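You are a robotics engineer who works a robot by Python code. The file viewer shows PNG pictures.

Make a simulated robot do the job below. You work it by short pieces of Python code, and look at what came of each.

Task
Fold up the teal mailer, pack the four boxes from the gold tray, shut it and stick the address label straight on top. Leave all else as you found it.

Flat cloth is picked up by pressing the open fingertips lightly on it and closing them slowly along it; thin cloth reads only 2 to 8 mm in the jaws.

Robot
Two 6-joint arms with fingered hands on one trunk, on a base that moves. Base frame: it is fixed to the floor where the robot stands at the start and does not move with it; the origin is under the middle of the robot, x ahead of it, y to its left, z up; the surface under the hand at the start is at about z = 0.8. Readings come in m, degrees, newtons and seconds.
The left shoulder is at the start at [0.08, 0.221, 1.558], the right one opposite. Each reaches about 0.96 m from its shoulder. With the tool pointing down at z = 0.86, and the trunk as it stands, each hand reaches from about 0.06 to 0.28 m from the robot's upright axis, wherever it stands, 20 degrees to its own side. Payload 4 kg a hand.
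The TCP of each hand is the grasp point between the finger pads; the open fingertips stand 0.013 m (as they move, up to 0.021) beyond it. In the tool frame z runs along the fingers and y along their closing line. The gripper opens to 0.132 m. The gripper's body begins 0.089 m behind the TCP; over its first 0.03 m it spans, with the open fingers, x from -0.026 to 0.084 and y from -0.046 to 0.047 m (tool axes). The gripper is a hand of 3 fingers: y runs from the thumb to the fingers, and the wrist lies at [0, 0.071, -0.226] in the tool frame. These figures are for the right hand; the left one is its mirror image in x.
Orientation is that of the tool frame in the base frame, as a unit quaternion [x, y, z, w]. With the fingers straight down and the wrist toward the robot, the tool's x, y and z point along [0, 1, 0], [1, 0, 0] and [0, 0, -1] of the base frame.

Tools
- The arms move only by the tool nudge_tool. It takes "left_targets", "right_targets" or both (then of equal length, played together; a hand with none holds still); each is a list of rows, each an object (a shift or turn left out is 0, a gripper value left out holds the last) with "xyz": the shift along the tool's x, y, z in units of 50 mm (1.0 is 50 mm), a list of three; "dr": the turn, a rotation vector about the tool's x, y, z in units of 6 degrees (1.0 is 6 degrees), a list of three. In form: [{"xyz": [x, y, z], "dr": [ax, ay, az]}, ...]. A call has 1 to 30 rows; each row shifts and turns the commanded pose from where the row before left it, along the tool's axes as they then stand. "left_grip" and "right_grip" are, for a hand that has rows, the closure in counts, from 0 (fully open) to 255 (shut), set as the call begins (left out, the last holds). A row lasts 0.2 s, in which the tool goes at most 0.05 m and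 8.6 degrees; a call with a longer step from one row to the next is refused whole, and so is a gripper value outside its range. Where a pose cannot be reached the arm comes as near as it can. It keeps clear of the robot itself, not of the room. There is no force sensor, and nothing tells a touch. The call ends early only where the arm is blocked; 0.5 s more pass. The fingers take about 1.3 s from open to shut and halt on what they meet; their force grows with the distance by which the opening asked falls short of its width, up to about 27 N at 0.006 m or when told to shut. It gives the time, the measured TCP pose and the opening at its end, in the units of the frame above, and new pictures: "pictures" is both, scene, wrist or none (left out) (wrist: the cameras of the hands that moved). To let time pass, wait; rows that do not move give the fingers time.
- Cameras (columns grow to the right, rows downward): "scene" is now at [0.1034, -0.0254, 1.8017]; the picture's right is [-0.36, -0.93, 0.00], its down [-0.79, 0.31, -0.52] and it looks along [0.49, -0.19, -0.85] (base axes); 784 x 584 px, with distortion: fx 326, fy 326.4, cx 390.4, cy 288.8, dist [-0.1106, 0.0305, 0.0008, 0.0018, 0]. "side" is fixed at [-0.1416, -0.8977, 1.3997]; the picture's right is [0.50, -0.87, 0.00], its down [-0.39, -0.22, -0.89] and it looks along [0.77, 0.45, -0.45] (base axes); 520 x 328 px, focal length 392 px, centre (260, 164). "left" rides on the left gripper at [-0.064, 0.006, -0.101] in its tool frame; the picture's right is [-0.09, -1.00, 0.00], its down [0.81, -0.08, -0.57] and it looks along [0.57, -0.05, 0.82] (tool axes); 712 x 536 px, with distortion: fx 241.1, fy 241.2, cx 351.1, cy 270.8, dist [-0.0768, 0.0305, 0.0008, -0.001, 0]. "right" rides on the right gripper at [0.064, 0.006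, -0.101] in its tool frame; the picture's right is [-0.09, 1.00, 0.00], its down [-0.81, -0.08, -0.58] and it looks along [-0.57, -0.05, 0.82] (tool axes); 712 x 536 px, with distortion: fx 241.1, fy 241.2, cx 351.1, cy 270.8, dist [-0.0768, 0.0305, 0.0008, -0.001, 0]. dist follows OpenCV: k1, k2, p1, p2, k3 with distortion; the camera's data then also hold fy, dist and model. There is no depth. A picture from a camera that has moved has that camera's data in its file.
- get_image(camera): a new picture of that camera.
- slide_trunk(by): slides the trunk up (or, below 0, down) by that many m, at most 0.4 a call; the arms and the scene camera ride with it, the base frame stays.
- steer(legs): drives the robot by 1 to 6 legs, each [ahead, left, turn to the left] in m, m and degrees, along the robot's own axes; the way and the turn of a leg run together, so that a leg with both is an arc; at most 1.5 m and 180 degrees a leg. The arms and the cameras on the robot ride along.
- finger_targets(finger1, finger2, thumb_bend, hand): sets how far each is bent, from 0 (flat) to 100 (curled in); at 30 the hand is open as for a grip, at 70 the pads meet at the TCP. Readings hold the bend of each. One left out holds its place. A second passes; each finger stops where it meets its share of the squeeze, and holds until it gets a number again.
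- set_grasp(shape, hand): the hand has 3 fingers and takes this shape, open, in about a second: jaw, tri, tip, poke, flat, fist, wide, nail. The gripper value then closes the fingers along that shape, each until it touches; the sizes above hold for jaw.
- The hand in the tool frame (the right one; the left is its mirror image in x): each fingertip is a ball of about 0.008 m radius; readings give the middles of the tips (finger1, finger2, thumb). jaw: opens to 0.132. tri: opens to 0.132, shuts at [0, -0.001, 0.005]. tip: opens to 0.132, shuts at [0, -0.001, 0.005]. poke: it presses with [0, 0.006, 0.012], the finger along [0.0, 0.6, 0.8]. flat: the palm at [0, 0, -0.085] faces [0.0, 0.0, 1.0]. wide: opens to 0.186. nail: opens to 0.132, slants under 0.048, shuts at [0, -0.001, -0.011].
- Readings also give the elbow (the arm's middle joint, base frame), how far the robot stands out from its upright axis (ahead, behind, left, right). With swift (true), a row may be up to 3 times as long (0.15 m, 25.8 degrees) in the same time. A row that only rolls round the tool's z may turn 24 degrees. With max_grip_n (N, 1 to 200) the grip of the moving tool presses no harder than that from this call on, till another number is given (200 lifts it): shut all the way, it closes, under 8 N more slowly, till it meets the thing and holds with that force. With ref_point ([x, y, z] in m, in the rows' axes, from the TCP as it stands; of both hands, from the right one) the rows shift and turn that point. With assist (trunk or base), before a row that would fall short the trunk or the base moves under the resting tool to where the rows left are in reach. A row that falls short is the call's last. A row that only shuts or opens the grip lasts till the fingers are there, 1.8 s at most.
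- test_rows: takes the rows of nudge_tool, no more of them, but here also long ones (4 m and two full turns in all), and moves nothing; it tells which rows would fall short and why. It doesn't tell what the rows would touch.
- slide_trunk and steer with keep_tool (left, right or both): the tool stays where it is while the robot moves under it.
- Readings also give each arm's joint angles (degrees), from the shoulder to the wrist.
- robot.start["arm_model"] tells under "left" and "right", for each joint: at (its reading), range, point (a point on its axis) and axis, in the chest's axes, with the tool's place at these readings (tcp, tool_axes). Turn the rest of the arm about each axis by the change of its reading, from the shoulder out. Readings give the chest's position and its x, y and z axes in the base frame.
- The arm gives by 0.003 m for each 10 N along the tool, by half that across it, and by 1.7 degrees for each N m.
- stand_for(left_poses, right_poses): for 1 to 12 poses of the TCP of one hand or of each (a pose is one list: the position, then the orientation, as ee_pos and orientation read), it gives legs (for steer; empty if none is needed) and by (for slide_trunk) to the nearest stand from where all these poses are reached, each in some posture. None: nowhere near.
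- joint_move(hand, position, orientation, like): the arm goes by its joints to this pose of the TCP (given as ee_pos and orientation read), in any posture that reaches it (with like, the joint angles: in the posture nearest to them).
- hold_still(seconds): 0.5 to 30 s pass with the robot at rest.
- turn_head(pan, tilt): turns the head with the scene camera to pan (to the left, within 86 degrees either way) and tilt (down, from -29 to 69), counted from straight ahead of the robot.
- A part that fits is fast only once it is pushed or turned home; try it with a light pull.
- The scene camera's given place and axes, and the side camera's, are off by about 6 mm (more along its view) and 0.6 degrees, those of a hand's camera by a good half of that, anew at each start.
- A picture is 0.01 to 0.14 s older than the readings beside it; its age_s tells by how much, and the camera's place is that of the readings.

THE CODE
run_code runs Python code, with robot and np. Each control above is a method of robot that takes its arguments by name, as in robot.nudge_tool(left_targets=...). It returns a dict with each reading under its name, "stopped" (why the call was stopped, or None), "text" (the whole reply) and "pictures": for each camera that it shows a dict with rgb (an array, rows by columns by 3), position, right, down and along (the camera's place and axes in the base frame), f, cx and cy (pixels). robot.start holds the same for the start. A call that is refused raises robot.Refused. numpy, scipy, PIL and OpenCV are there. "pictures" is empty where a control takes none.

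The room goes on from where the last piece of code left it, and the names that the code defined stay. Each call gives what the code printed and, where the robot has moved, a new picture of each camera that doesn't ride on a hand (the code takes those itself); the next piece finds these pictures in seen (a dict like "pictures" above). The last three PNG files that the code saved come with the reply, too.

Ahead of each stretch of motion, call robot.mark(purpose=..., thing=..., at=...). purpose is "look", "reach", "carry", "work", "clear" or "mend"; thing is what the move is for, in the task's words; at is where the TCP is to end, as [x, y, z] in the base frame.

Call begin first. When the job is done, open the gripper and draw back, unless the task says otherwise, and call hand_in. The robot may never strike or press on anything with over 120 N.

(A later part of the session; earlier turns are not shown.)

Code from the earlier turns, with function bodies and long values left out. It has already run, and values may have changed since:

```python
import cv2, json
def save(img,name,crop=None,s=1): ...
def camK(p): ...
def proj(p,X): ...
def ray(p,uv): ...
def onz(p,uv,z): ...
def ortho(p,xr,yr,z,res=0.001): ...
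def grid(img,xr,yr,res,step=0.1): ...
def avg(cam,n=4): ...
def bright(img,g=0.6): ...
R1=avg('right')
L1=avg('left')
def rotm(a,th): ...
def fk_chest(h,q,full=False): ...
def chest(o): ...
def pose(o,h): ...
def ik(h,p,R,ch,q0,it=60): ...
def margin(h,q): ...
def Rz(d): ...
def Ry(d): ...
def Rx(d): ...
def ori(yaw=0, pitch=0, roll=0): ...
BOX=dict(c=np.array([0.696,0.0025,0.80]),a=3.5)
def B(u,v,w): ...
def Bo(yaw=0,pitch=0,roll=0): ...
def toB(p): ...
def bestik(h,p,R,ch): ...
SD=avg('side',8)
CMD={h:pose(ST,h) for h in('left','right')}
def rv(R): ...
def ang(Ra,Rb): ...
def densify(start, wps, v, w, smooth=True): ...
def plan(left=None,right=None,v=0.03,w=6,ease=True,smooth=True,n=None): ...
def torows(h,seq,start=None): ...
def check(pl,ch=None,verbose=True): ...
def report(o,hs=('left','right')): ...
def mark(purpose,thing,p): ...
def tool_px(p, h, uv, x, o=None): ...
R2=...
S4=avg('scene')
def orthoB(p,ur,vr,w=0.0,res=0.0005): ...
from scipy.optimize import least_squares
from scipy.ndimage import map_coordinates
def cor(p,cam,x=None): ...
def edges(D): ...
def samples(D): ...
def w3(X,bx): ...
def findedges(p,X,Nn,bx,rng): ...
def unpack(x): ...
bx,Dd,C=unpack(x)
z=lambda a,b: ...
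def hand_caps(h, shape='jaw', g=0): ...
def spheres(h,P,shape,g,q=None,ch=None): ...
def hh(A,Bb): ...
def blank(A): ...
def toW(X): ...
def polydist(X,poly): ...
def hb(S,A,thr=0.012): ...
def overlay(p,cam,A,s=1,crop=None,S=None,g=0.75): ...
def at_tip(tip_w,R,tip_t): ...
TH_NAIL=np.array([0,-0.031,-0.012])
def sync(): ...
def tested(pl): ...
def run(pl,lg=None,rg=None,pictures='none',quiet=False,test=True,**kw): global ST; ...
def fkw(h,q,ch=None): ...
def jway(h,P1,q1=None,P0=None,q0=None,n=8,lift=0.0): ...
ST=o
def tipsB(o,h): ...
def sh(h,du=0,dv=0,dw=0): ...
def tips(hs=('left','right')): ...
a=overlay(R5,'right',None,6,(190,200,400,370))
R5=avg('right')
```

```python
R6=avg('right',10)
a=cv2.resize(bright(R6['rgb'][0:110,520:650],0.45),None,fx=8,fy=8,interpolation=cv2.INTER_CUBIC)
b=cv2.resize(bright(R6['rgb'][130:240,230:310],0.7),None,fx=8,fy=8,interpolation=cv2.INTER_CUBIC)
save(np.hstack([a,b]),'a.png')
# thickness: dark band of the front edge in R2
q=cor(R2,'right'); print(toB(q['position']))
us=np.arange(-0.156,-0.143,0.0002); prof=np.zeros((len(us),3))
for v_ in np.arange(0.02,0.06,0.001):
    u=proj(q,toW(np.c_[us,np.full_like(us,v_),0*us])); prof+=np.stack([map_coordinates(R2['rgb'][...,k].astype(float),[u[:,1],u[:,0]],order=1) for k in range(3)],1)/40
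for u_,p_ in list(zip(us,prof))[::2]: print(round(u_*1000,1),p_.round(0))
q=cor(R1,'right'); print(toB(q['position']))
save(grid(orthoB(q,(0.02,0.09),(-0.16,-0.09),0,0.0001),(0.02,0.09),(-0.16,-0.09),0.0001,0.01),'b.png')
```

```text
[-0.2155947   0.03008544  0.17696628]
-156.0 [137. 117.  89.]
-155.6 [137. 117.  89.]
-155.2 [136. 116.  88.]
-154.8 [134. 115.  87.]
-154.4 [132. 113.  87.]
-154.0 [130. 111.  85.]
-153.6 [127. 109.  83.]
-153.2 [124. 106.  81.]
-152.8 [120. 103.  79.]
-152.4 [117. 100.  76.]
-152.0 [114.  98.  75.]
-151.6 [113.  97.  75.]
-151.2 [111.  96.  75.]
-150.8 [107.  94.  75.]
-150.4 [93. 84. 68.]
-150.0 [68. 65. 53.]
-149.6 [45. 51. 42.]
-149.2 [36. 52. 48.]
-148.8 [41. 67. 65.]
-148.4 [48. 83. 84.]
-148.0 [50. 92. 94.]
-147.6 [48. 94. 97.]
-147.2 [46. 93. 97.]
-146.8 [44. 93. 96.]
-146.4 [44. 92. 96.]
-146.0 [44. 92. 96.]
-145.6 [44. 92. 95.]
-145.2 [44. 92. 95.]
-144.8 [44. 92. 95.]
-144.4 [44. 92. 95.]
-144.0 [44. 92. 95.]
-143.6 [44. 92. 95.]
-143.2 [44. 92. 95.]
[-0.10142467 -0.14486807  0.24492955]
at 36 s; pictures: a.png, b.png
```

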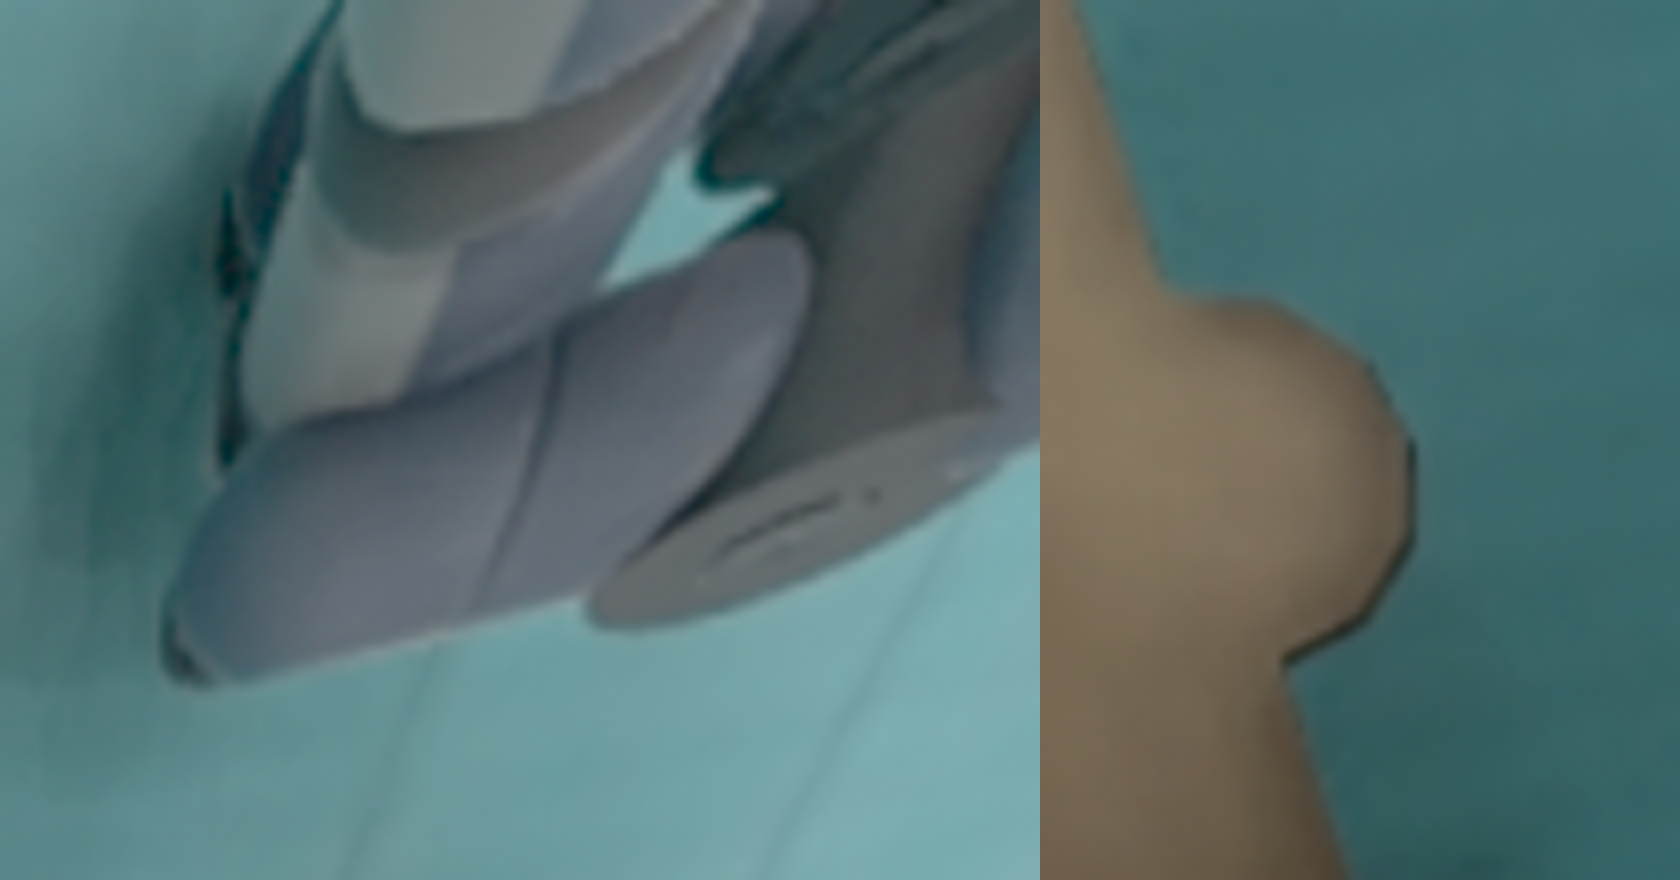

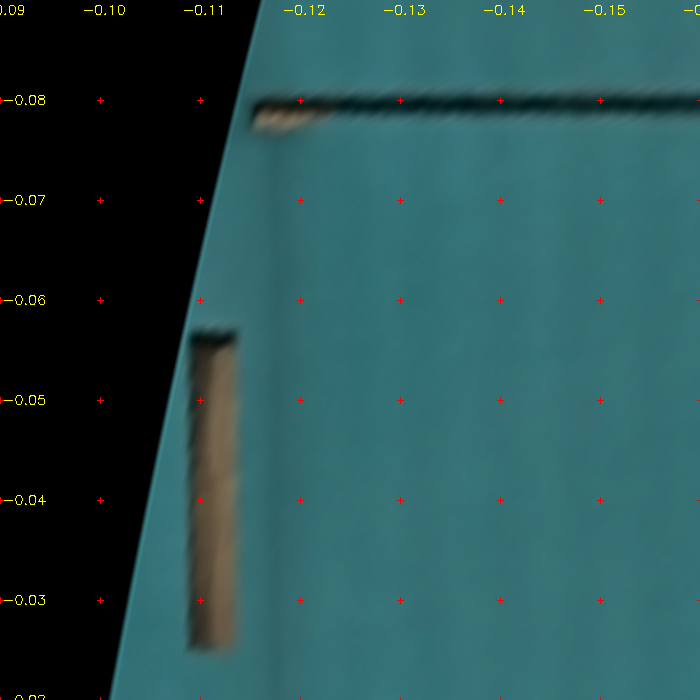

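```python
ur=(-0.4,0.42); vr=(-0.45,0.45); rs=0.0007
img=bright(orthoB(cor(S4,'scene'),ur,vr,0,rs),0.7)
def drawB(img,A,off,ur,vr,rs,col=(255,255,0),rot=0):
    for n,poly in blank(A).items():
        P_=poly@Rz(rot).T+[off[0],off[1],0]
        cv2.polylines(img,[np.round(np.c_[(vr[1]-P_[:,1])/rs,(ur[1]-P_[:,0])/rs]).astype(np.int32)],True,col,1,cv2.LINE_AA)
    return img
img=grid(img,ur,vr,rs,0.05)
drawB(img,{},(0.002,0),ur,vr,rs,(255,255,255)); drawB(img,{},(-0.09,0.034),ur,vr,rs)
save(img,'a.png')
img=bright(orthoB(cor(L1,'left'),(-0.2,0.2),(0.15,0.5),0,0.0005),0.7); a=grid(img,(-0.2,0.2),(0.15,0.5),0.0005,0.05)
img=bright(orthoB(cor(R1,'right'),(-0.3,0.1),(-0.45,-0.1),0,0.0005),0.7); b=grid(img,(-0.3,0.1),(-0.45,-0.1),0.0005,0.05)
save(np.hstack([a[:800],b[:800]]),'b.png')
```

```text
at 36 s; pictures: a.png, b.png
```

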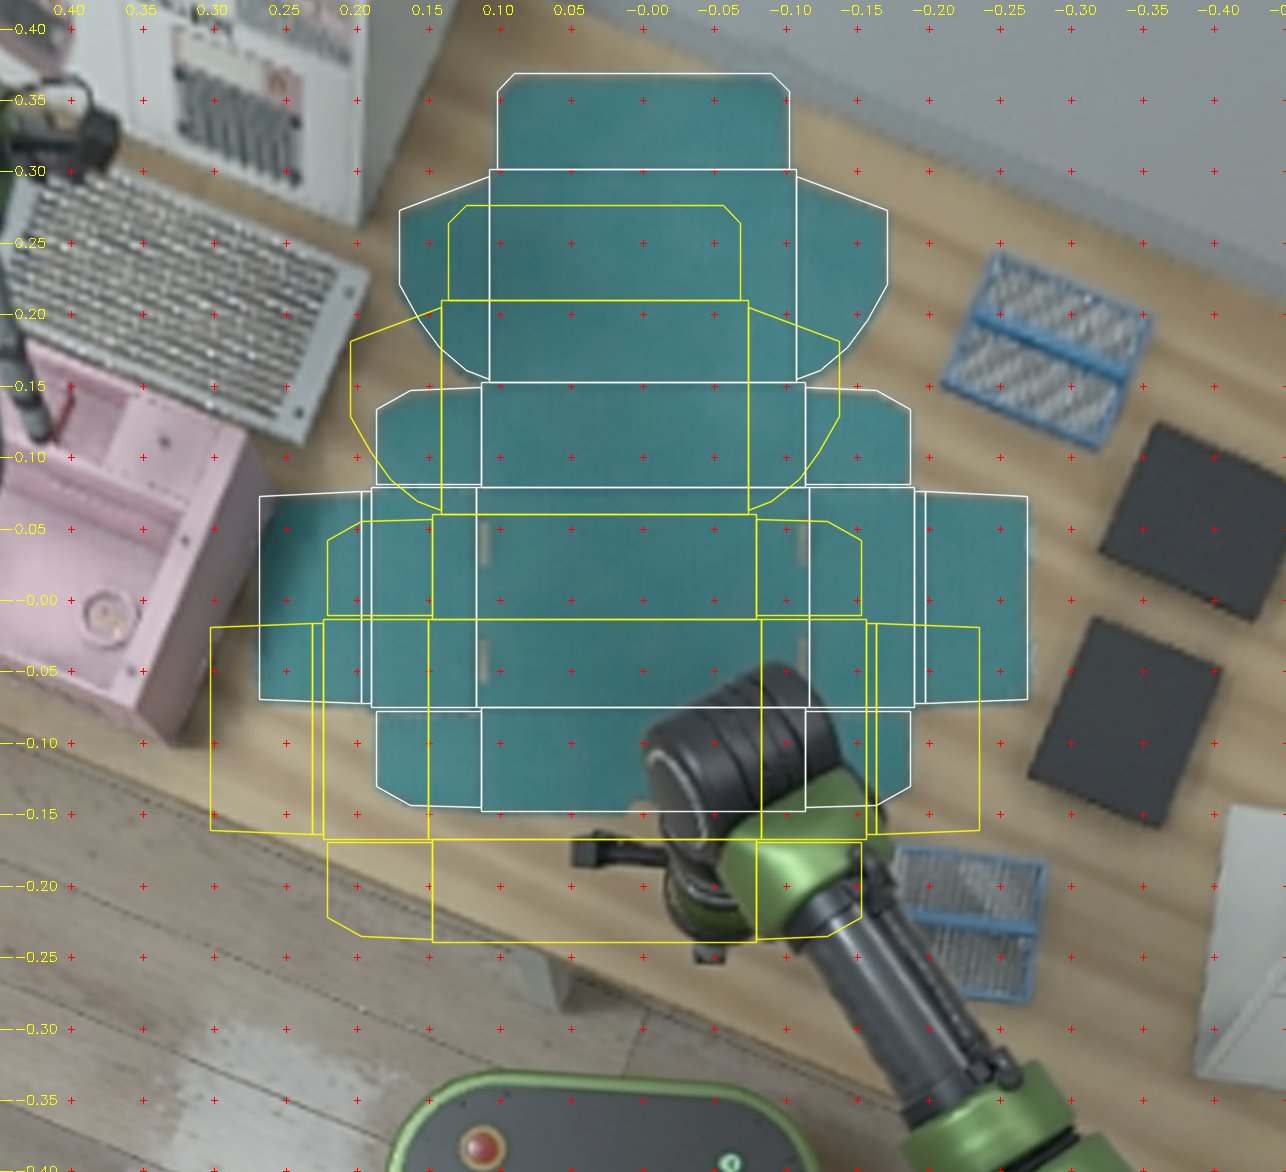

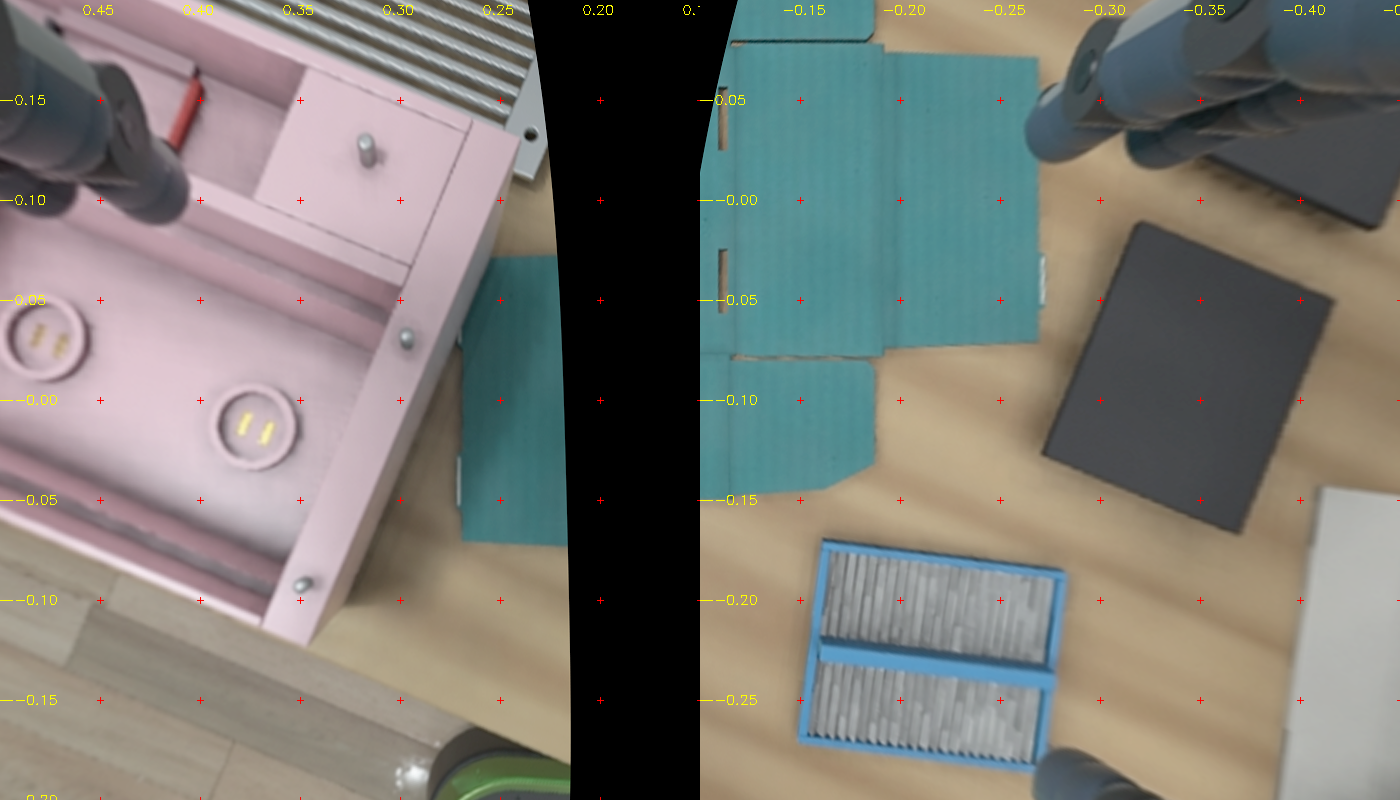

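```python
a=cv2.resize(bright(SD['rgb'][125:175,40:125],0.5),None,fx=14,fy=14,interpolation=cv2.INTER_CUBIC); save(a,'a.png')
b=cv2.resize(bright(L1['rgb'][20:180,150:420],0.6),None,fx=5,fy=5,interpolation=cv2.INTER_CUBIC); save(b,'b.png')
# pink housing corners by triangulation (scene S4 and left L1)
def tri(obs):
    A=np.zeros((3,3)); b=np.zeros(3)
    for q,uv in obs:
        t,v=ray(q,[uv]); M=np.eye(3)-np.outer(v[0],v[0]); A+=M; b+=M@t
    X=np.linalg.solve(A,b); return X,[np.linalg.norm(proj(q,X)-uv).round(1) for q,uv in obs]
def oB(p,u,v): return proj(p,B(u,v,0))
qs=cor(S4,'scene'); ql=cor(L1,'left')
for nm,a_,b_ in(('near top',(-0.078,0.349),(-0.122,0.347)),('far top',(0.118,0.277),(0.132,0.240)),('near bottom',(-0.101,0.326),(-0.102,0.327))):
    X,e=tri([(qs,oB(qs,*a_)),(ql,oB(ql,*b_))]); print(nm,toB(X).round(3),e)
```

```text
near top [-0.104  0.328  0.075] [np.float64(1.1), np.float64(4.3)]
far top [0.072 0.256 0.086] [np.float64(0.0), np.float64(0.3)]
near bottom [-0.102  0.326  0.001] [np.float64(0.2), np.float64(0.6)]
at 36 s; pictures: a.png, b.png
```

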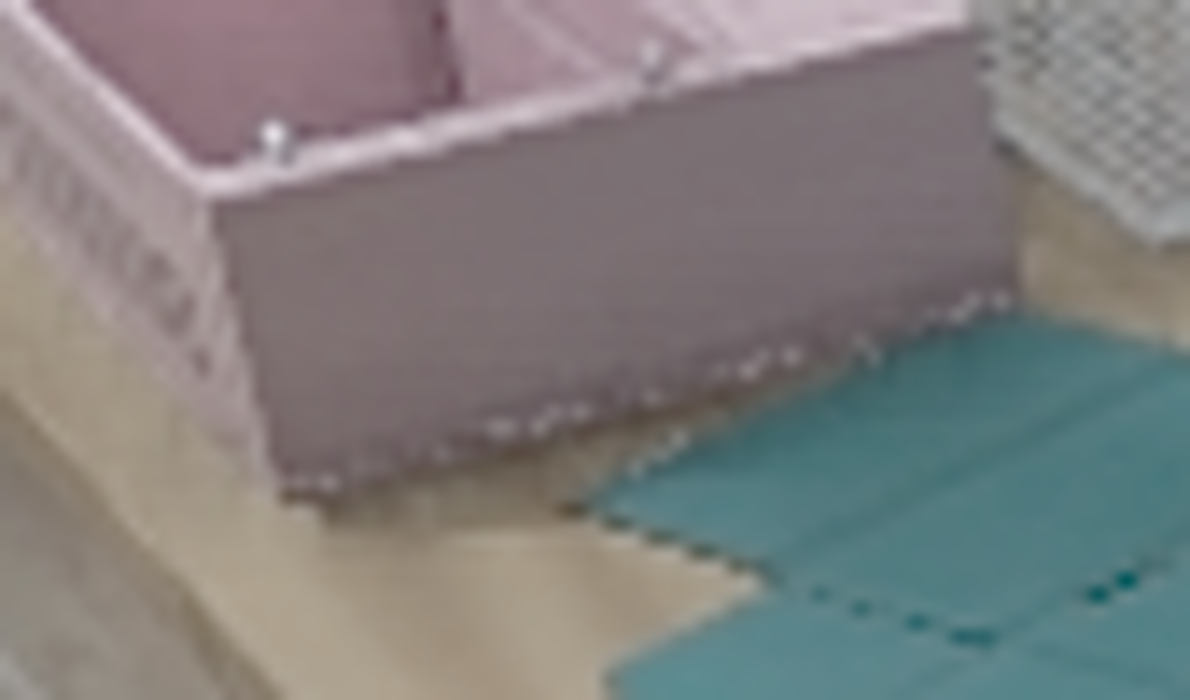

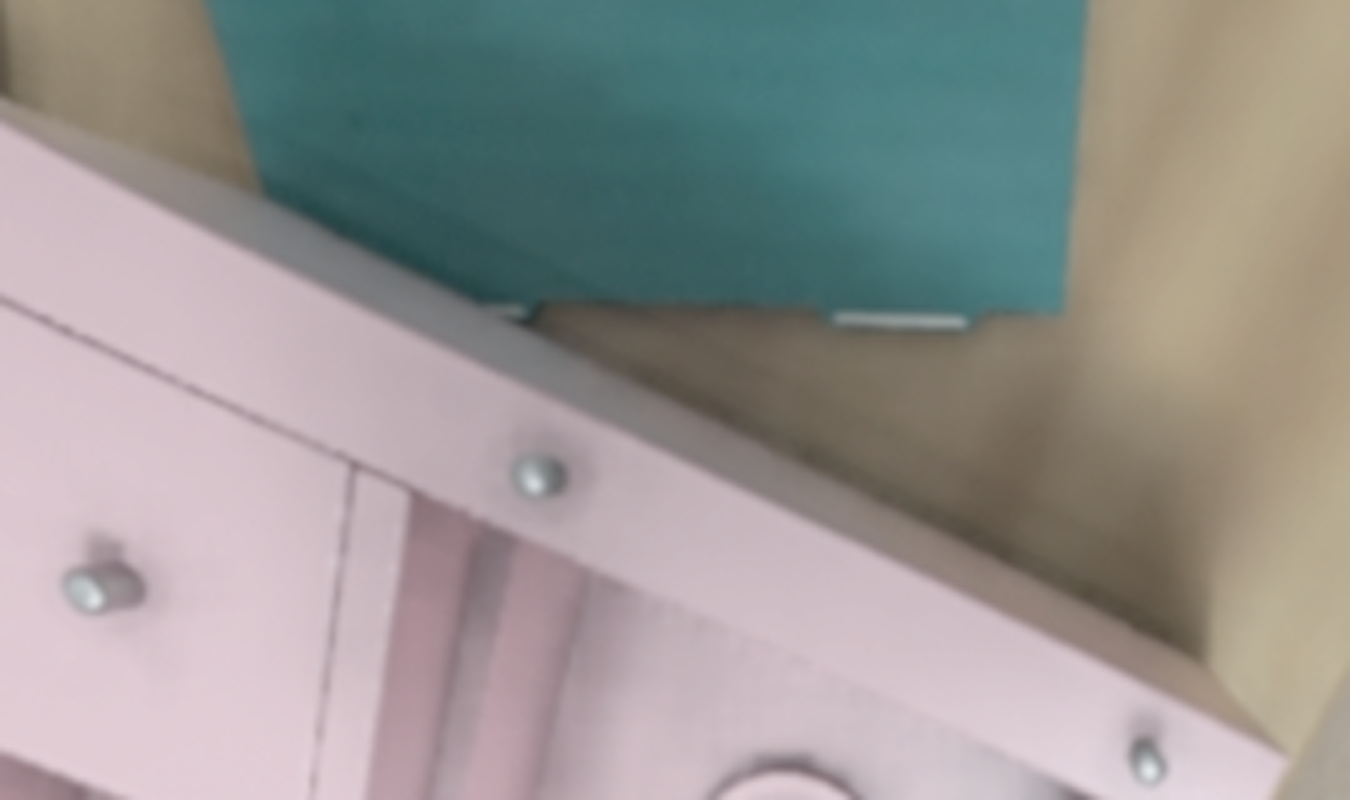

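```python
BOX0=dict(c=BOX['c'].copy(),a=BOX['a'])
OBS={'pink':([(0.072,0.256),(-0.102,0.326),(-0.01,0.55),(0.165,0.48)],0.095),
'grille':([(0.11,0.237),(0.232,0.19),(0.33,0.43),(0.2,0.47)],0.015),
'cardL':([(0.26,0.198),(0.41,0.13),(0.53,0.42),(0.38,0.5)],0.25),
'filtF':([(-0.17,-0.161),(-0.185,-0.281),(-0.283,-0.268),(-0.268,-0.149)],0.012),
'pad1':([(-0.01,-0.32),(-0.05,-0.416),(-0.165,-0.368),(-0.127,-0.272)],0.006),
'pad2':([(0.125,-0.36),(0.035,-0.318),(-0.015,-0.425),(0.08,-0.47)],0.006),
'filtB':([(0.15,-0.208),(0.245,-0.248),(0.2,-0.357),(0.105,-0.32)],0.012),
'cardR':([(-0.143,-0.41),(-0.335,-0.385),(-0.38,-0.75),(-0.19,-0.77)],0.25),
'wall':([(0.57,0.45),(0.2,-0.45),(0.4,-0.55),(0.8,0.35)],2)}
def sd2(X,poly):
    poly=np.array(poly,float); 
    if (poly[1]-poly[0])[0]*(poly[2]-poly[1])[1]-(poly[1]-poly[0])[1]*(poly[2]-poly[1])[0]<0: poly=poly[::-1]
    ins=np.ones(len(X),bool); dm=np.full(len(X),9.)
    for a,b in zip(poly,np.roll(poly,-1,0)):
        e=b-a; d=X-a; ins&=(e[0]*d[:,1]-e[1]*d[:,0]>=0); t=np.clip(d@e/(e@e),0,1); dm=np.minimum(dm,np.linalg.norm(d-t[:,None]*e,axis=1))
    return np.where(ins,-dm,dm)
def outline(A,step=0.008):
    X=[]
    for n,poly in blank(A).items():
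        for a,b in zip(poly,np.roll(poly,-1,0)):
            k=int(np.linalg.norm(b-a)/step)+1; X+=[a+(b-a)*t for t in np.arange(k)/k]
    return np.array(X)
OL=np.vstack([outline({})[:,:2],[(s*u_,t*0.2725) for s in(1,-1) for t in(1,-1) for u_ in(0.028,0.054)]])
def clear2(du,dv,rot):
    X=OL@Rz(rot)[:2,:2].T+[du,dv]; return {k:float(sd2(X,v[0]).min()) for k,v in OBS.items()}
def overhang(pt,du,dv,rot):
    X=Rz(rot)[:2,:2]@np.array(pt)+[du,dv]; return ((-0.269+0.425*X[1])-X[0])*0.92
best=[]
for rot in range(-12,25,3):
    rr=[]
    for du in np.arange(-0.14,-0.02,0.005):
        for dv in np.arange(-0.04,0.07,0.005):
            oh=overhang((-0.1496,0.1135),du,dv,rot)
            if oh<0.0: continue
            c=clear2(du,dv,rot); m=min(c.values())
            rr.append((min(m,0.003)*5+min(oh,0.03),du,dv,m,oh,min(c,key=c.get)))
    rr.sort(reverse=True); print(rot,[round(x,4) if not isinstance(x,str) else x for x in rr[0][1:]] if rr else None)
```

```text
-12 [np.float64(-0.14), np.float64(0.005), -0.0266, np.float64(0.0518), 'filtF']
-9 [np.float64(-0.075), np.float64(0.02), -0.0085, np.float64(0.0019), 'filtF']
-6 [np.float64(-0.08), np.float64(0.02), -0.0033, np.float64(0.0102), 'filtF']
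-3 [np.float64(-0.09), np.float64(0.025), -0.0033, np.float64(0.0245), 'filtF']
0 [np.float64(-0.1), np.float64(0.03), -0.0036, np.float64(0.0383), 'filtF']
3 [np.float64(-0.105), np.float64(0.035), -0.0046, np.float64(0.047), 'filtF']
6 [np.float64(-0.125), np.float64(0.04), -0.0073, np.float64(0.069), 'grille']
9 [np.float64(-0.135), np.float64(0.05), -0.005, np.float64(0.0832), 'grille']
12 [np.float64(-0.14), np.float64(0.045), -0.0116, np.float64(0.0865), 'filtF']
15 [np.float64(-0.07), np.float64(-0.005), -0.0072, np.float64(0.0027), 'grille']
18 [np.float64(-0.075), np.float64(-0.01), -0.0066, np.float64(0.0049), 'grille']
21 [np.float64(-0.075), np.float64(-0.02), -0.0068, np.float64(0.0001), 'grille']
24 [np.float64(-0.085), np.float64(-0.025), -0.01, np.float64(0.0059), 'filtF']
at 36 s; pictures: none, as the robot has not moved
```

```python
def virt(p,cam,target,half=0.02,n=560,up=(0,0,1),g=0.5):
    q=cor(p,cam); t=q['position']; a=np.asarray(target)-t; d=np.linalg.norm(a); a/=d
    r=np.cross(a,up); r/=np.linalg.norm(r); dn=np.cross(a,r); s=np.linspace(-half,half,n)
    X=np.asarray(target)+s[None,:,None]*r+s[:,None,None]*dn
    u=proj(q,X).astype(np.float32)
    return bright(cv2.remap(p['rgb'],u[...,0],u[...,1],cv2.INTER_LANCZOS4),g)
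def tipsW(o,h):
    T,R=pose(o,h); return np.array(o[h+'_fingertips'])@R.T+T
tl=tipsW(ST,'left'); tr=tipsW(ST,'right'); Rr=pose(ST,'right')[1]
ims=[virt(R6,'right',tl[0],0.018),virt(R6,'right',tr[2],0.018,up=-Rr[:,2]),virt(R6,'right',tr[0],0.018,up=-Rr[:,2])]
T0,R0_=pose(robot.start,'right'); t0=tipsW(robot.start,'right')
ims2=[virt(R1,'right',t0[2],0.018,up=-R0_[:,2]),virt(R1,'right',t0[0],0.018,up=-R0_[:,2]),virt(R6,'right',tr[1],0.018,up=-Rr[:,2])]
save(np.vstack([np.hstack(ims),np.hstack(ims2)]),'a.png')
print(toB(cor(R6,'right')['position']),toB(tl),toB(tr))
```

```text
[-0.15061323  0.02765209  0.12169657] [[0.02518447 0.03754185 0.0162682 ]
 [0.0308516  0.05807776 0.00894905]
 [0.02831131 0.04787758 0.0155364 ]] [[-0.09247381 -0.02868259  0.04458305]
 [-0.09183363 -0.05298229  0.04451325]
 [-0.14568544 -0.04086752  0.0204503 ]]
at 36 s; pictures: a.png
```

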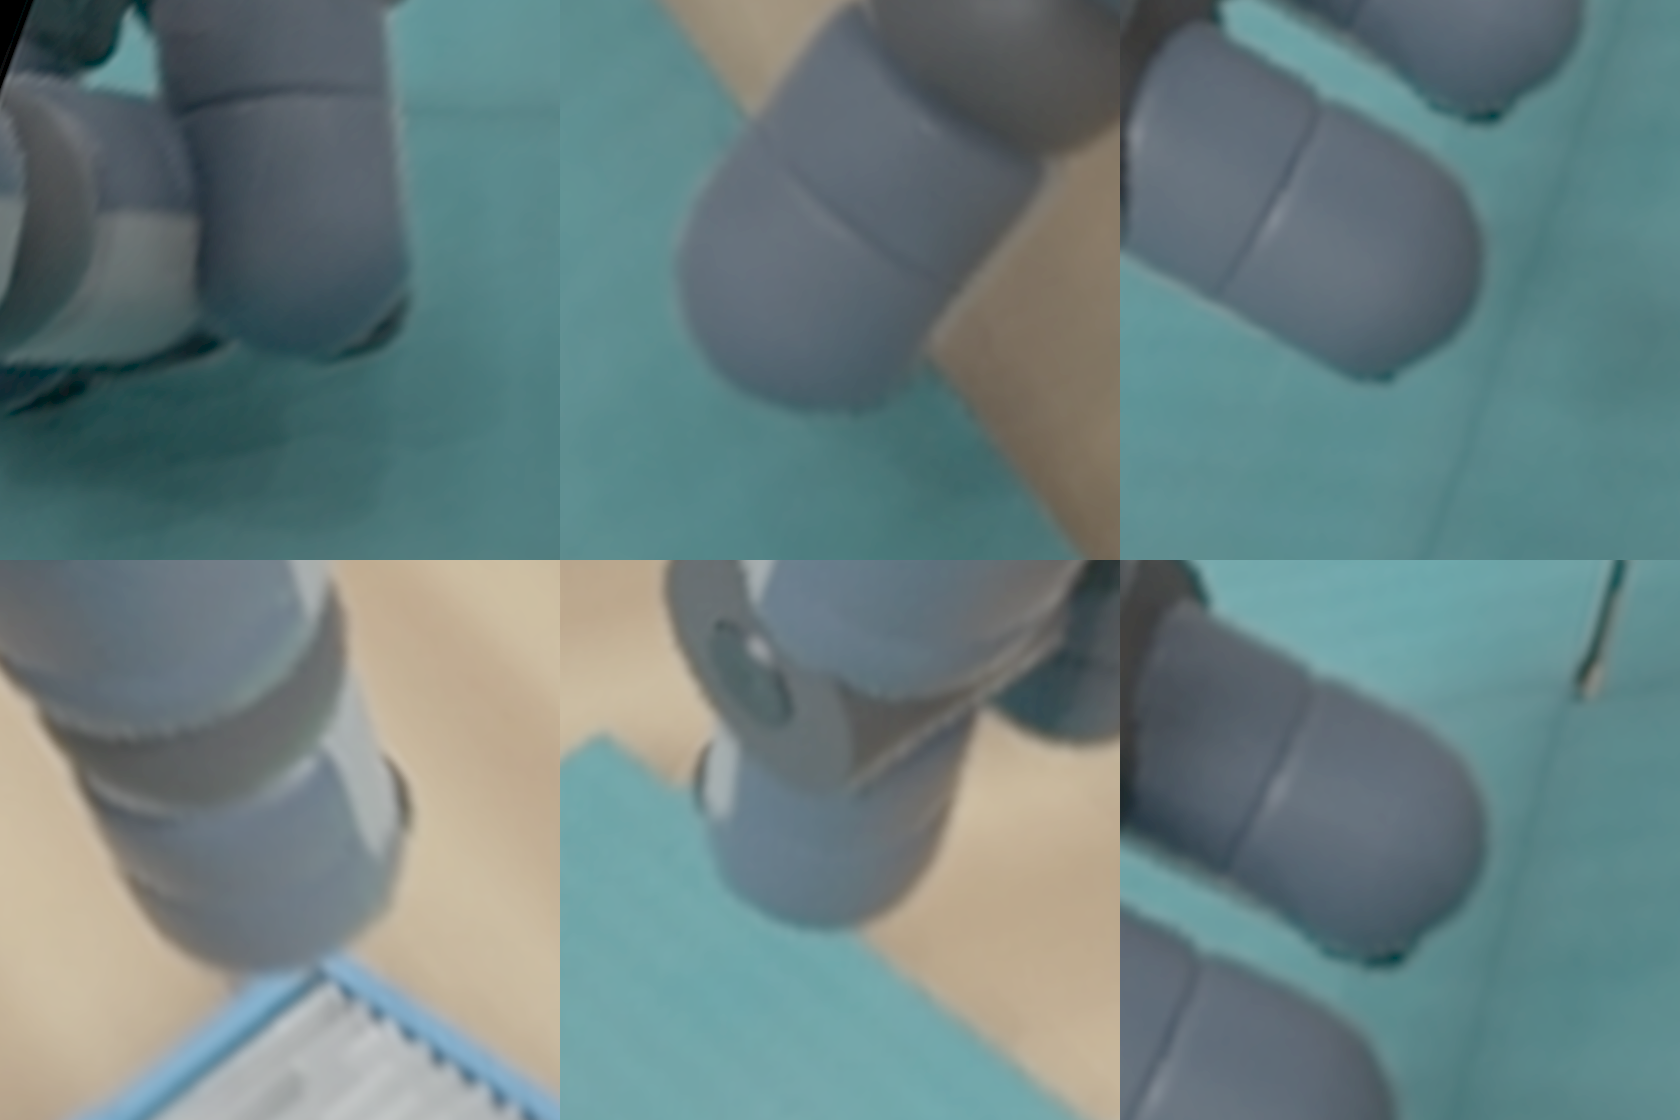

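```python
OL=np.vstack([outline({},0.012)[:,:2],[(s*u_,t*0.2725) for s in(1,-1) for t in(1,-1) for u_ in(0.028,0.054)]])
for need in(0.014,0.02):
  for rot in range(-6,22,2):
    rr=[]
    for dv in np.arange(-0.03,0.05,0.002):
        du=-(need-overhang((-0.1452,0.163),0,dv,rot))/0.92
        c=clear2(du,dv,rot); m=min(c.values()); rr.append((m,du,dv,{k:round(v*1000) for k,v in c.items() if v<0.012}))
    rr.sort(key=lambda r:-r[0]); r_=rr[0]
    print(need,rot,round(r_[0],4),round(r_[1],3),round(r_[2],3),r_[3],'wall corner %.3f side corner %.3f'%(overhang((-0.1496,0.1135),r_[1],r_[2],rot),overhang((-0.071,0.269),r_[1],r_[2],rot)))
```

```text
0.014 -6 -0.002 -0.075 0.016 {'pink': -1, 'filtF': -2} wall corner 0.004 side corner -0.026
0.014 -4 -0.0041 -0.07 0.018 {'pink': -4, 'filtF': -4} wall corner 0.002 side corner -0.022
0.014 -2 -0.0071 -0.065 0.02 {'pink': -7, 'filtF': -5} wall corner 0.000 side corner -0.017
0.014 0 -0.0088 -0.061 0.02 {'pink': -7, 'grille': 7, 'filtF': -9} wall corner -0.001 side corner -0.013
0.014 2 -0.0099 -0.057 0.022 {'pink': -9, 'grille': -3, 'filtF': -10} wall corner -0.003 side corner -0.008
0.014 4 -0.0079 -0.056 0.018 {'pink': -5, 'grille': -6, 'filtF': -8} wall corner -0.005 side corner -0.004
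0.014 6 -0.0062 -0.055 0.012 {'pink': 3, 'grille': -6, 'filtF': -6} wall corner -0.006 side corner 0.001
0.014 8 -0.0062 -0.055 0.006 {'pink': 11, 'grille': -6, 'filtF': -6} wall corner -0.008 side corner 0.005
0.014 10 -0.0041 -0.056 -0.002 {'grille': -4, 'filtF': -4, 'pad1': 11} wall corner -0.009 side corner 0.010
0.014 12 -0.0017 -0.058 -0.01 {'grille': 0, 'filtF': -2, 'pad1': 7} wall corner -0.011 side corner 0.014
0.014 14 -0.0012 -0.058 -0.014 {'grille': -1, 'filtF': 0, 'pad1': 6} wall corner -0.012 side corner 0.019
0.014 16 0.0 -0.059 -0.02 {'grille': 1, 'filtF': 0, 'pad1': 4} wall corner -0.014 side corner 0.023
0.014 18 0.0007 -0.059 -0.024 {'grille': 1, 'filtF': 1, 'pad1': 4} wall corner -0.015 side corner 0.028
0.014 20 0.0004 -0.06 -0.028 {'grille': 1, 'filtF': 0, 'pad1': 4} wall corner -0.017 side corner 0.032
0.02 -6 -0.0028 -0.08 0.02 {'pink': -3, 'filtF': -3} wall corner 0.010 side corner -0.020
0.02 -4 -0.0039 -0.075 0.02 {'pink': -4, 'filtF': -2} wall corner 0.008 side corner -0.016
0.02 -2 -0.0061 -0.071 0.02 {'pink': -5, 'filtF': -6} wall corner 0.006 side corner -0.011
0.02 0 -0.0075 -0.067 0.022 {'pink': -7, 'grille': 7, 'filtF': -7} wall corner 0.005 side corner -0.007
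0.02 2 -0.0092 -0.063 0.024 {'pink': -9, 'grille': -3, 'filtF': -9} wall corner 0.003 side corner -0.002
0.02 4 -0.0078 -0.06 0.022 {'pink': -6, 'grille': -8, 'filtF': -7} wall corner 0.001 side corner 0.002
0.02 6 -0.0092 -0.06 0.016 {'pink': 1, 'grille': -8, 'filtF': -9} wall corner -0.000 side corner 0.007
0.02 8 -0.0097 -0.06 0.01 {'pink': 9, 'grille': -8, 'filtF': -10} wall corner -0.002 side corner 0.011
0.02 10 -0.0062 -0.061 0.002 {'grille': -6, 'filtF': -6} wall corner -0.003 side corner 0.016
0.02 12 -0.0046 -0.062 -0.004 {'grille': -5, 'filtF': -5, 'pad1': 11} wall corner -0.005 side corner 0.020
0.02 14 -0.0043 -0.062 -0.01 {'grille': -3, 'filtF': -4, 'pad1': 8} wall corner -0.006 side corner 0.025
0.02 16 -0.0039 -0.063 -0.014 {'grille': -4, 'filtF': -4, 'pad1': 8} wall corner -0.008 side corner 0.029
0.02 18 -0.0024 -0.064 -0.02 {'grille': -1, 'filtF': -2, 'pad1': 6} wall corner -0.009 side corner 0.034
0.02 20 -0.0006 -0.065 -0.024 {'grille': -1, 'filtF': 1, 'pad1': 6} wall corner -0.011 side corner 0.038
at 36 s; pictures: none, as the robot has not moved
```

```python
def setbox(du,dv,rot):
    BOX['c']=BOX0['c']+Rz(BOX0['a'])@np.array([du,dv,0]); BOX['a']=BOX0['a']+rot
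for cand in((-0.083,0.022,-4),(-0.085,0.021,-5),(-0.087,0.022,-4.5),(-0.085,0.023,-3.5)):
    print(cand,{k:round(v*1000,1) for k,v in clear2(*cand).items() if v<0.015},round(overhang((-0.1496,0.1135),*cand),4),round(overhang((-0.146,0.14),*cand),4))
ch=chest(ST)
print('drag start',[ (y,bestik('right',B(0.035,-0.045,0.02),Bo(y,0,0),ch)[0]) for y in(-60,-75,-90,-105)])
setbox(-0.085,0.022,-4)
print('drag end',[ (y,bestik('right',B(0.035,-0.045,0.02),Bo(y,0,0),ch)[0]) for y in(-60,-75,-90,-105)])
TH_J=np.array([0,-0.03,0.011])
for yaw in(0,-20):
  for pit in(20,30,40,50,60):
    out=[]
    for tip in((-0.145,0.105,-0.018),(-0.13,0.09,0.03),(-0.085,0.08,0.06),(-0.04,0.08,0.06)):
        m,q=bestik('left',*at_tip(B(*tip),Bo(yaw,pit,0),TH_NAIL),ch); out.append((None if m is None else int(m),None if q is None else q[[0,1,3,4,5]].round(0).tolist()))
    print(yaw,pit,out)
setbox(0,0,0)
```

```text
(-0.083, 0.022, -4) {'pink': -2.9, 'filtF': -1.5} 0.0158 0.0211
(-0.085, 0.021, -5) {'pink': -1.4, 'filtF': -4.9} 0.0162 0.021
(-0.087, 0.022, -4.5) {'pink': -1.5, 'filtF': -5.2} 0.019 0.024
(-0.085, 0.023, -3.5) {'pink': -2.9, 'filtF': -1.7} 0.0186 0.024
drag start [(-60, np.float64(29.703193623842623)), (-75, np.float64(35.22808768223645)), (-90, np.float64(42.64088769140142)), (-105, np.float64(51.131285100990716))]
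drag end [(-60, np.float64(25.42313437088606)), (-75, np.float64(33.890457637976795)), (-90, np.float64(43.13833008034284)), (-105, np.float64(52.68783976073949))]
0 20 [(19, [-23.0, -16.0, 92.0, 7.0, -95.0]), (11, [-24.0, -15.0, 100.0, 8.0, -103.0]), (5, [-23.0, -9.0, 99.0, 8.0, -109.0]), (5, [-20.0, -2.0, 93.0, 7.0, -110.0])]
0 30 [(30, [-27.0, -21.0, 96.0, 4.0, -84.0]), (22, [-28.0, -20.0, 104.0, 5.0, -93.0]), (15, [-26.0, -14.0, 104.0, 4.0, -99.0]), (14, [-22.0, -8.0, 99.0, 4.0, -100.0])]
0 40 [(40, [-32.0, -26.0, 98.0, 0.0, -72.0]), (33, [-33.0, -25.0, 106.0, 0.0, -81.0]), (27, [-30.0, -20.0, 108.0, 0.0, -88.0]), (25, [-25.0, -14.0, 103.0, 0.0, -89.0])]
0 50 [(36, [-40.0, -29.0, 97.0, -7.0, -61.0]), (36, [-40.0, -29.0, 106.0, -7.0, -69.0]), (38, [-35.0, -24.0, 108.0, -6.0, -76.0]), (37, [-29.0, -18.0, 104.0, -5.0, -77.0])]
0 60 [(35, [-50.0, -31.0, 94.0, -19.0, -52.0]), (34, [-49.0, -32.0, 104.0, -17.0, -60.0]), (38, [-41.0, -28.0, 107.0, -14.0, -65.0]), (43, [-33.0, -22.0, 104.0, -12.0, -65.0])]
-20 20 [(18, [-24.0, -15.0, 92.0, 1.0, -97.0]), (9, [-26.0, -14.0, 99.0, 2.0, -105.0]), (4, [-24.0, -8.0, 99.0, 1.0, -111.0]), (4, [-21.0, -2.0, 93.0, 0.0, -111.0])]
-20 30 [(29, [-25.0, -21.0, 96.0, 1.0, -85.0]), (21, [-27.0, -21.0, 104.0, 1.0, -94.0]), (14, [-24.0, -15.0, 105.0, 1.0, -100.0]), (14, [-21.0, -8.0, 99.0, 0.0, -101.0])]
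-20 40 [(39, [-26.0, -27.0, 99.0, 0.0, -72.0]), (34, [-28.0, -26.0, 107.0, 0.0, -81.0]), (27, [-25.0, -21.0, 108.0, 0.0, -88.0]), (25, [-21.0, -14.0, 103.0, 0.0, -89.0])]
-20 50 [(35, [-27.0, -31.0, 98.0, -1.0, -57.0]), (34, [-30.0, -31.0, 107.0, -2.0, -66.0]), (37, [-26.0, -26.0, 109.0, -1.0, -74.0]), (39, [-21.0, -20.0, 105.0, -0.0, -76.0])]
-20 60 [(32, [-30.0, -34.0, 96.0, -5.0, -42.0]), (31, [-32.0, -35.0, 105.0, -5.0, -51.0]), (35, [-27.0, -30.0, 108.0, -3.0, -58.0]), (41, [-22.0, -24.0, 105.0, -0.0, -61.0])]
at 36 s; pictures: none, as the robot has not moved
```

```python
def fitflat(vs,rng=0.008,sel=None):
    bx=np.r_[BOX['c'],BOX['a']]; X,Nn=samples(Dd)
    if sel is not None: m=sel(X); X=X[m]; Nn=Nn[m]
    for it in range(3):
        obs=[findedges(cor(p,c),X,Nn,bx,rng*(1.3 if c in('scene','side') else 1)) for c,p in vs]
        def res(x):
            r=[]
            for (c,p),ob in zip(vs,obs):
                if not ob: continue
                idx=[i for i,_ in ob]; Pw=(onz(cor(p,c),np.array([u for _,u in ob]),bx[2])-[x[0],x[1],bx[2]])@Rz(x[2])
                r.append(((Pw[:,:2]-X[idx])*Nn[idx]).sum(1)/{'scene':0.002,'side':0.004}.get(c,0.001))
            return np.concatenate(r)
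        s=least_squares(res,[bx[0],bx[1],bx[3]],loss='soft_l1'); bx[[0,1,3]]=s.x
    BOX['c']=bx[:3].copy(); BOX['a']=float(bx[3])
    print('fit',[len(o_) for o_ in obs],'rms %.2f'%s.fun.std(),'offset',((BOX['c']-BOX0['c'])@Rz(BOX0['a']))[:2].round(4),'rot %.2f'%(BOX['a']-BOX0['a']))
def look(cs=('scene','right','left'),n=3): return {c:avg(c,n) for c in cs}
V=look(); fitflat(list(V.items()))
def obsd(S):
    X=(S[0]-BOX0['c'])@Rz(BOX0['a']); out={}
    for k,(poly,hh_) in OBS.items():
        d2=sd2(X[:,:2],poly); dz=X[:,2]-hh_; d=np.where(dz>0,np.hypot(np.maximum(d2,0),dz),d2)-S[1]
        if d.min()<0.02: out[k]=(round(float(d.min())*1000),S[2][d.argmin()])
    e=((-0.269+0.425*X[:,1])-X[:,0])*0.92; dz=X[:,2]+0.002; d=np.where(e>0,np.hypot(e,np.maximum(dz,0)),dz)-S[1]
    if d.min()<0.006: out['TABLE']=(round(float(d.min())*1000),S[2][d.argmin()])
    return out
def sim(pl,hs,A=None,thr=0.008,every=1):
    # hs: {hand:(shape,g0,g1)}; A: dict or function of row fraction
    Q=check(pl); N=len(next(iter(pl.values())))
    for i in list(range(every-1,N,every))+([N-1] if N%every else []):
        S={}
        for h in('left','right'):
            sh_,g0,g1=hs[h]; g=g0+np.clip(g1-g0,-39*(i+1),39*(i+1))
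            S[h]=spheres(h,pl[h][i] if h in pl else CMD[h],sh_,g,Q[h][i] if h in pl else ST[h+'_joint angles'])
        a=A((i+1)/N) if callable(A) else A; s=''
        d=hh(S['left'],S['right'])
        if d[0]<0.03: s+=' HH%s'%(d,)
        for h in pl:
            b=hb(S[h],a,thr) if a is not None else {}; b.pop('table',None); b.update(obsd(S[h]))
            if b: s+=' %s%s'%(h[0].upper(),b)
        if s: print(i,s.replace("'",""))
GOAL=(-0.085,0.023,-3.5)
def B0(u,v,w): return BOX0['c']+Rz(BOX0['a'])@np.array([u,v,w])
def BG(u,v,w): return B0(*(Rz(GOAL[2])@np.array([u,v,w])+[GOAL[0],GOAL[1],0]))
RLs=ori(BOX0['a']+GOAL[2]-10,55,0)
TH_J=np.array([0,-0.0385,0.011])
PLw=at_tip(BG(-0.178,0.112,-0.012),RLs,TH_J)
PRh=(B(0.035,-0.035,0.013+0.008),Bo(-100,0,0))
pl=plan(left=[(B(0.01,0.07,0.055),Bo(-15,20,-20)),(B(-0.1,0.14,0.085),Bo(-14,38,-8)),(PLw[0]+[0.005,0,0.035],RLs),PLw],
        right=[(B(-0.10,-0.045,0.065),Bo(-8,20,0)),(B(-0.03,-0.05,0.07),Bo(-55,10,0)),(B(0.03,-0.037,0.045),Bo(-95,1,0)),PRh],v=0.035,w=7)
sim(pl,{'left':('jaw',255,140),'right':('jaw',170,0)},{})
tested(pl)
```

```text
fit [92, 59, 22] rms 0.91 offset [ 0.0024 -0.0017] rot 0.70
left rows 17 min margin 10 max err 0.0002 max joint step 12 end q [-52. -39.   0. 104. -12. -55.  48.]
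right rows 17 min margin 6 max err 0.0000 max joint step 6 end q [-14.  22.   0.  54.  41. -66.  95.]
0  L{base: (6, th2)}
3  HH(0.0196, cam, cam)
4  HH(0.0136, cam, cam)
at 36 s; pictures: scene, side
```

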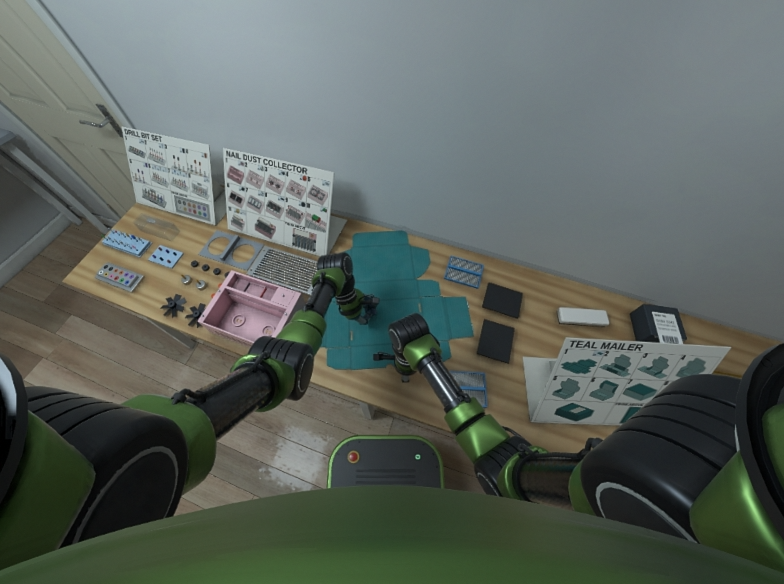

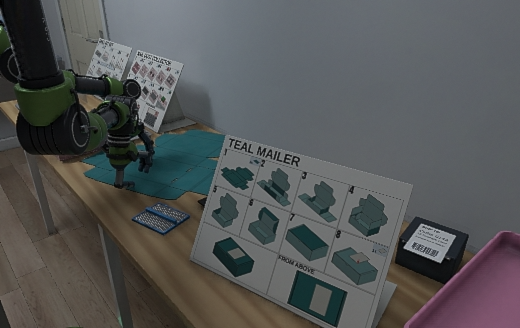

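```python
RLs=ori(BOX0['a']+GOAL[2]-18,55,0)
PLw=at_tip(BG(-0.176,0.118,-0.012),RLs,TH_J)
pl=plan(left=[(B(0.012,0.09,0.06),Bo(-16,20,-20)),(B(-0.1,0.165,0.085),Bo(-20,38,-8)),(PLw[0]+[0.003,0,0.035],RLs),PLw],
        right=[(B(-0.10,-0.06,0.068),Bo(-8,21,0)),(B(-0.03,-0.065,0.068),Bo(-55,11,0)),(B(0.03,-0.04,0.045),Bo(-95,1,0)),PRh],v=0.035,w=7)
sim(pl,{'left':('jaw',255,140),'right':('jaw',170,0)},{})
mark('reach','base of the teal mailer, to slide it to the table edge',PRh[0])
o=run(pl,lg=140,rg=0); tips()
V=look(); fitflat(list(V.items()))
save(overlay(V['right'],'right',{},2),'a.png'); save(overlay(V['left'],'left',{},2),'b.png')
```

```text
left rows 18 min margin 8 max err 0.0002 max joint step 9 end q [-37. -41.   0. 105.  -6. -50.  23.]
right rows 18 min margin 6 max err 0.0000 max joint step 6 end q [-14.  22.   0.  54.  41. -66.  95.]
0  L{base: (4, th2)}
left box [-0.2427  0.1482  0.025 ] err mm [-0.9 -3.2 -0.9] deg 0.2 w 0.0592 bend [52.0, 52.0, 52.0]
right box [ 0.0371 -0.0353  0.0205] err mm [ 2.1 -0.3 -0.5] deg 0.3 w 0.1321 bend [30.0, 30.0, 27.0]
   left tipsB [[-0.2227, 0.1275, 0.0539], [-0.2152, 0.15, 0.0515], [-0.2604, 0.1555, -0.0091]] tool [[-0.0117, 0.0388, 0.0049], [0.012, 0.036, 0.0051], [0.0001, -0.0389, 0.0039]]
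   right tipsB [[0.0354, -0.1097, 0.0149], [0.0121, -0.1065, 0.0144], [0.0508, 0.0387, 0.0165]] tool [[0.0116, 0.0735, 0.0057], [-0.0119, 0.0745, 0.0062], [0.0003, -0.0752, 0.0038]]
fit [102, 31, 35] rms 1.30 offset [ 0.0012 -0.    ] rot 0.31
at 40 s; pictures: scene, side, a.png, b.png
```

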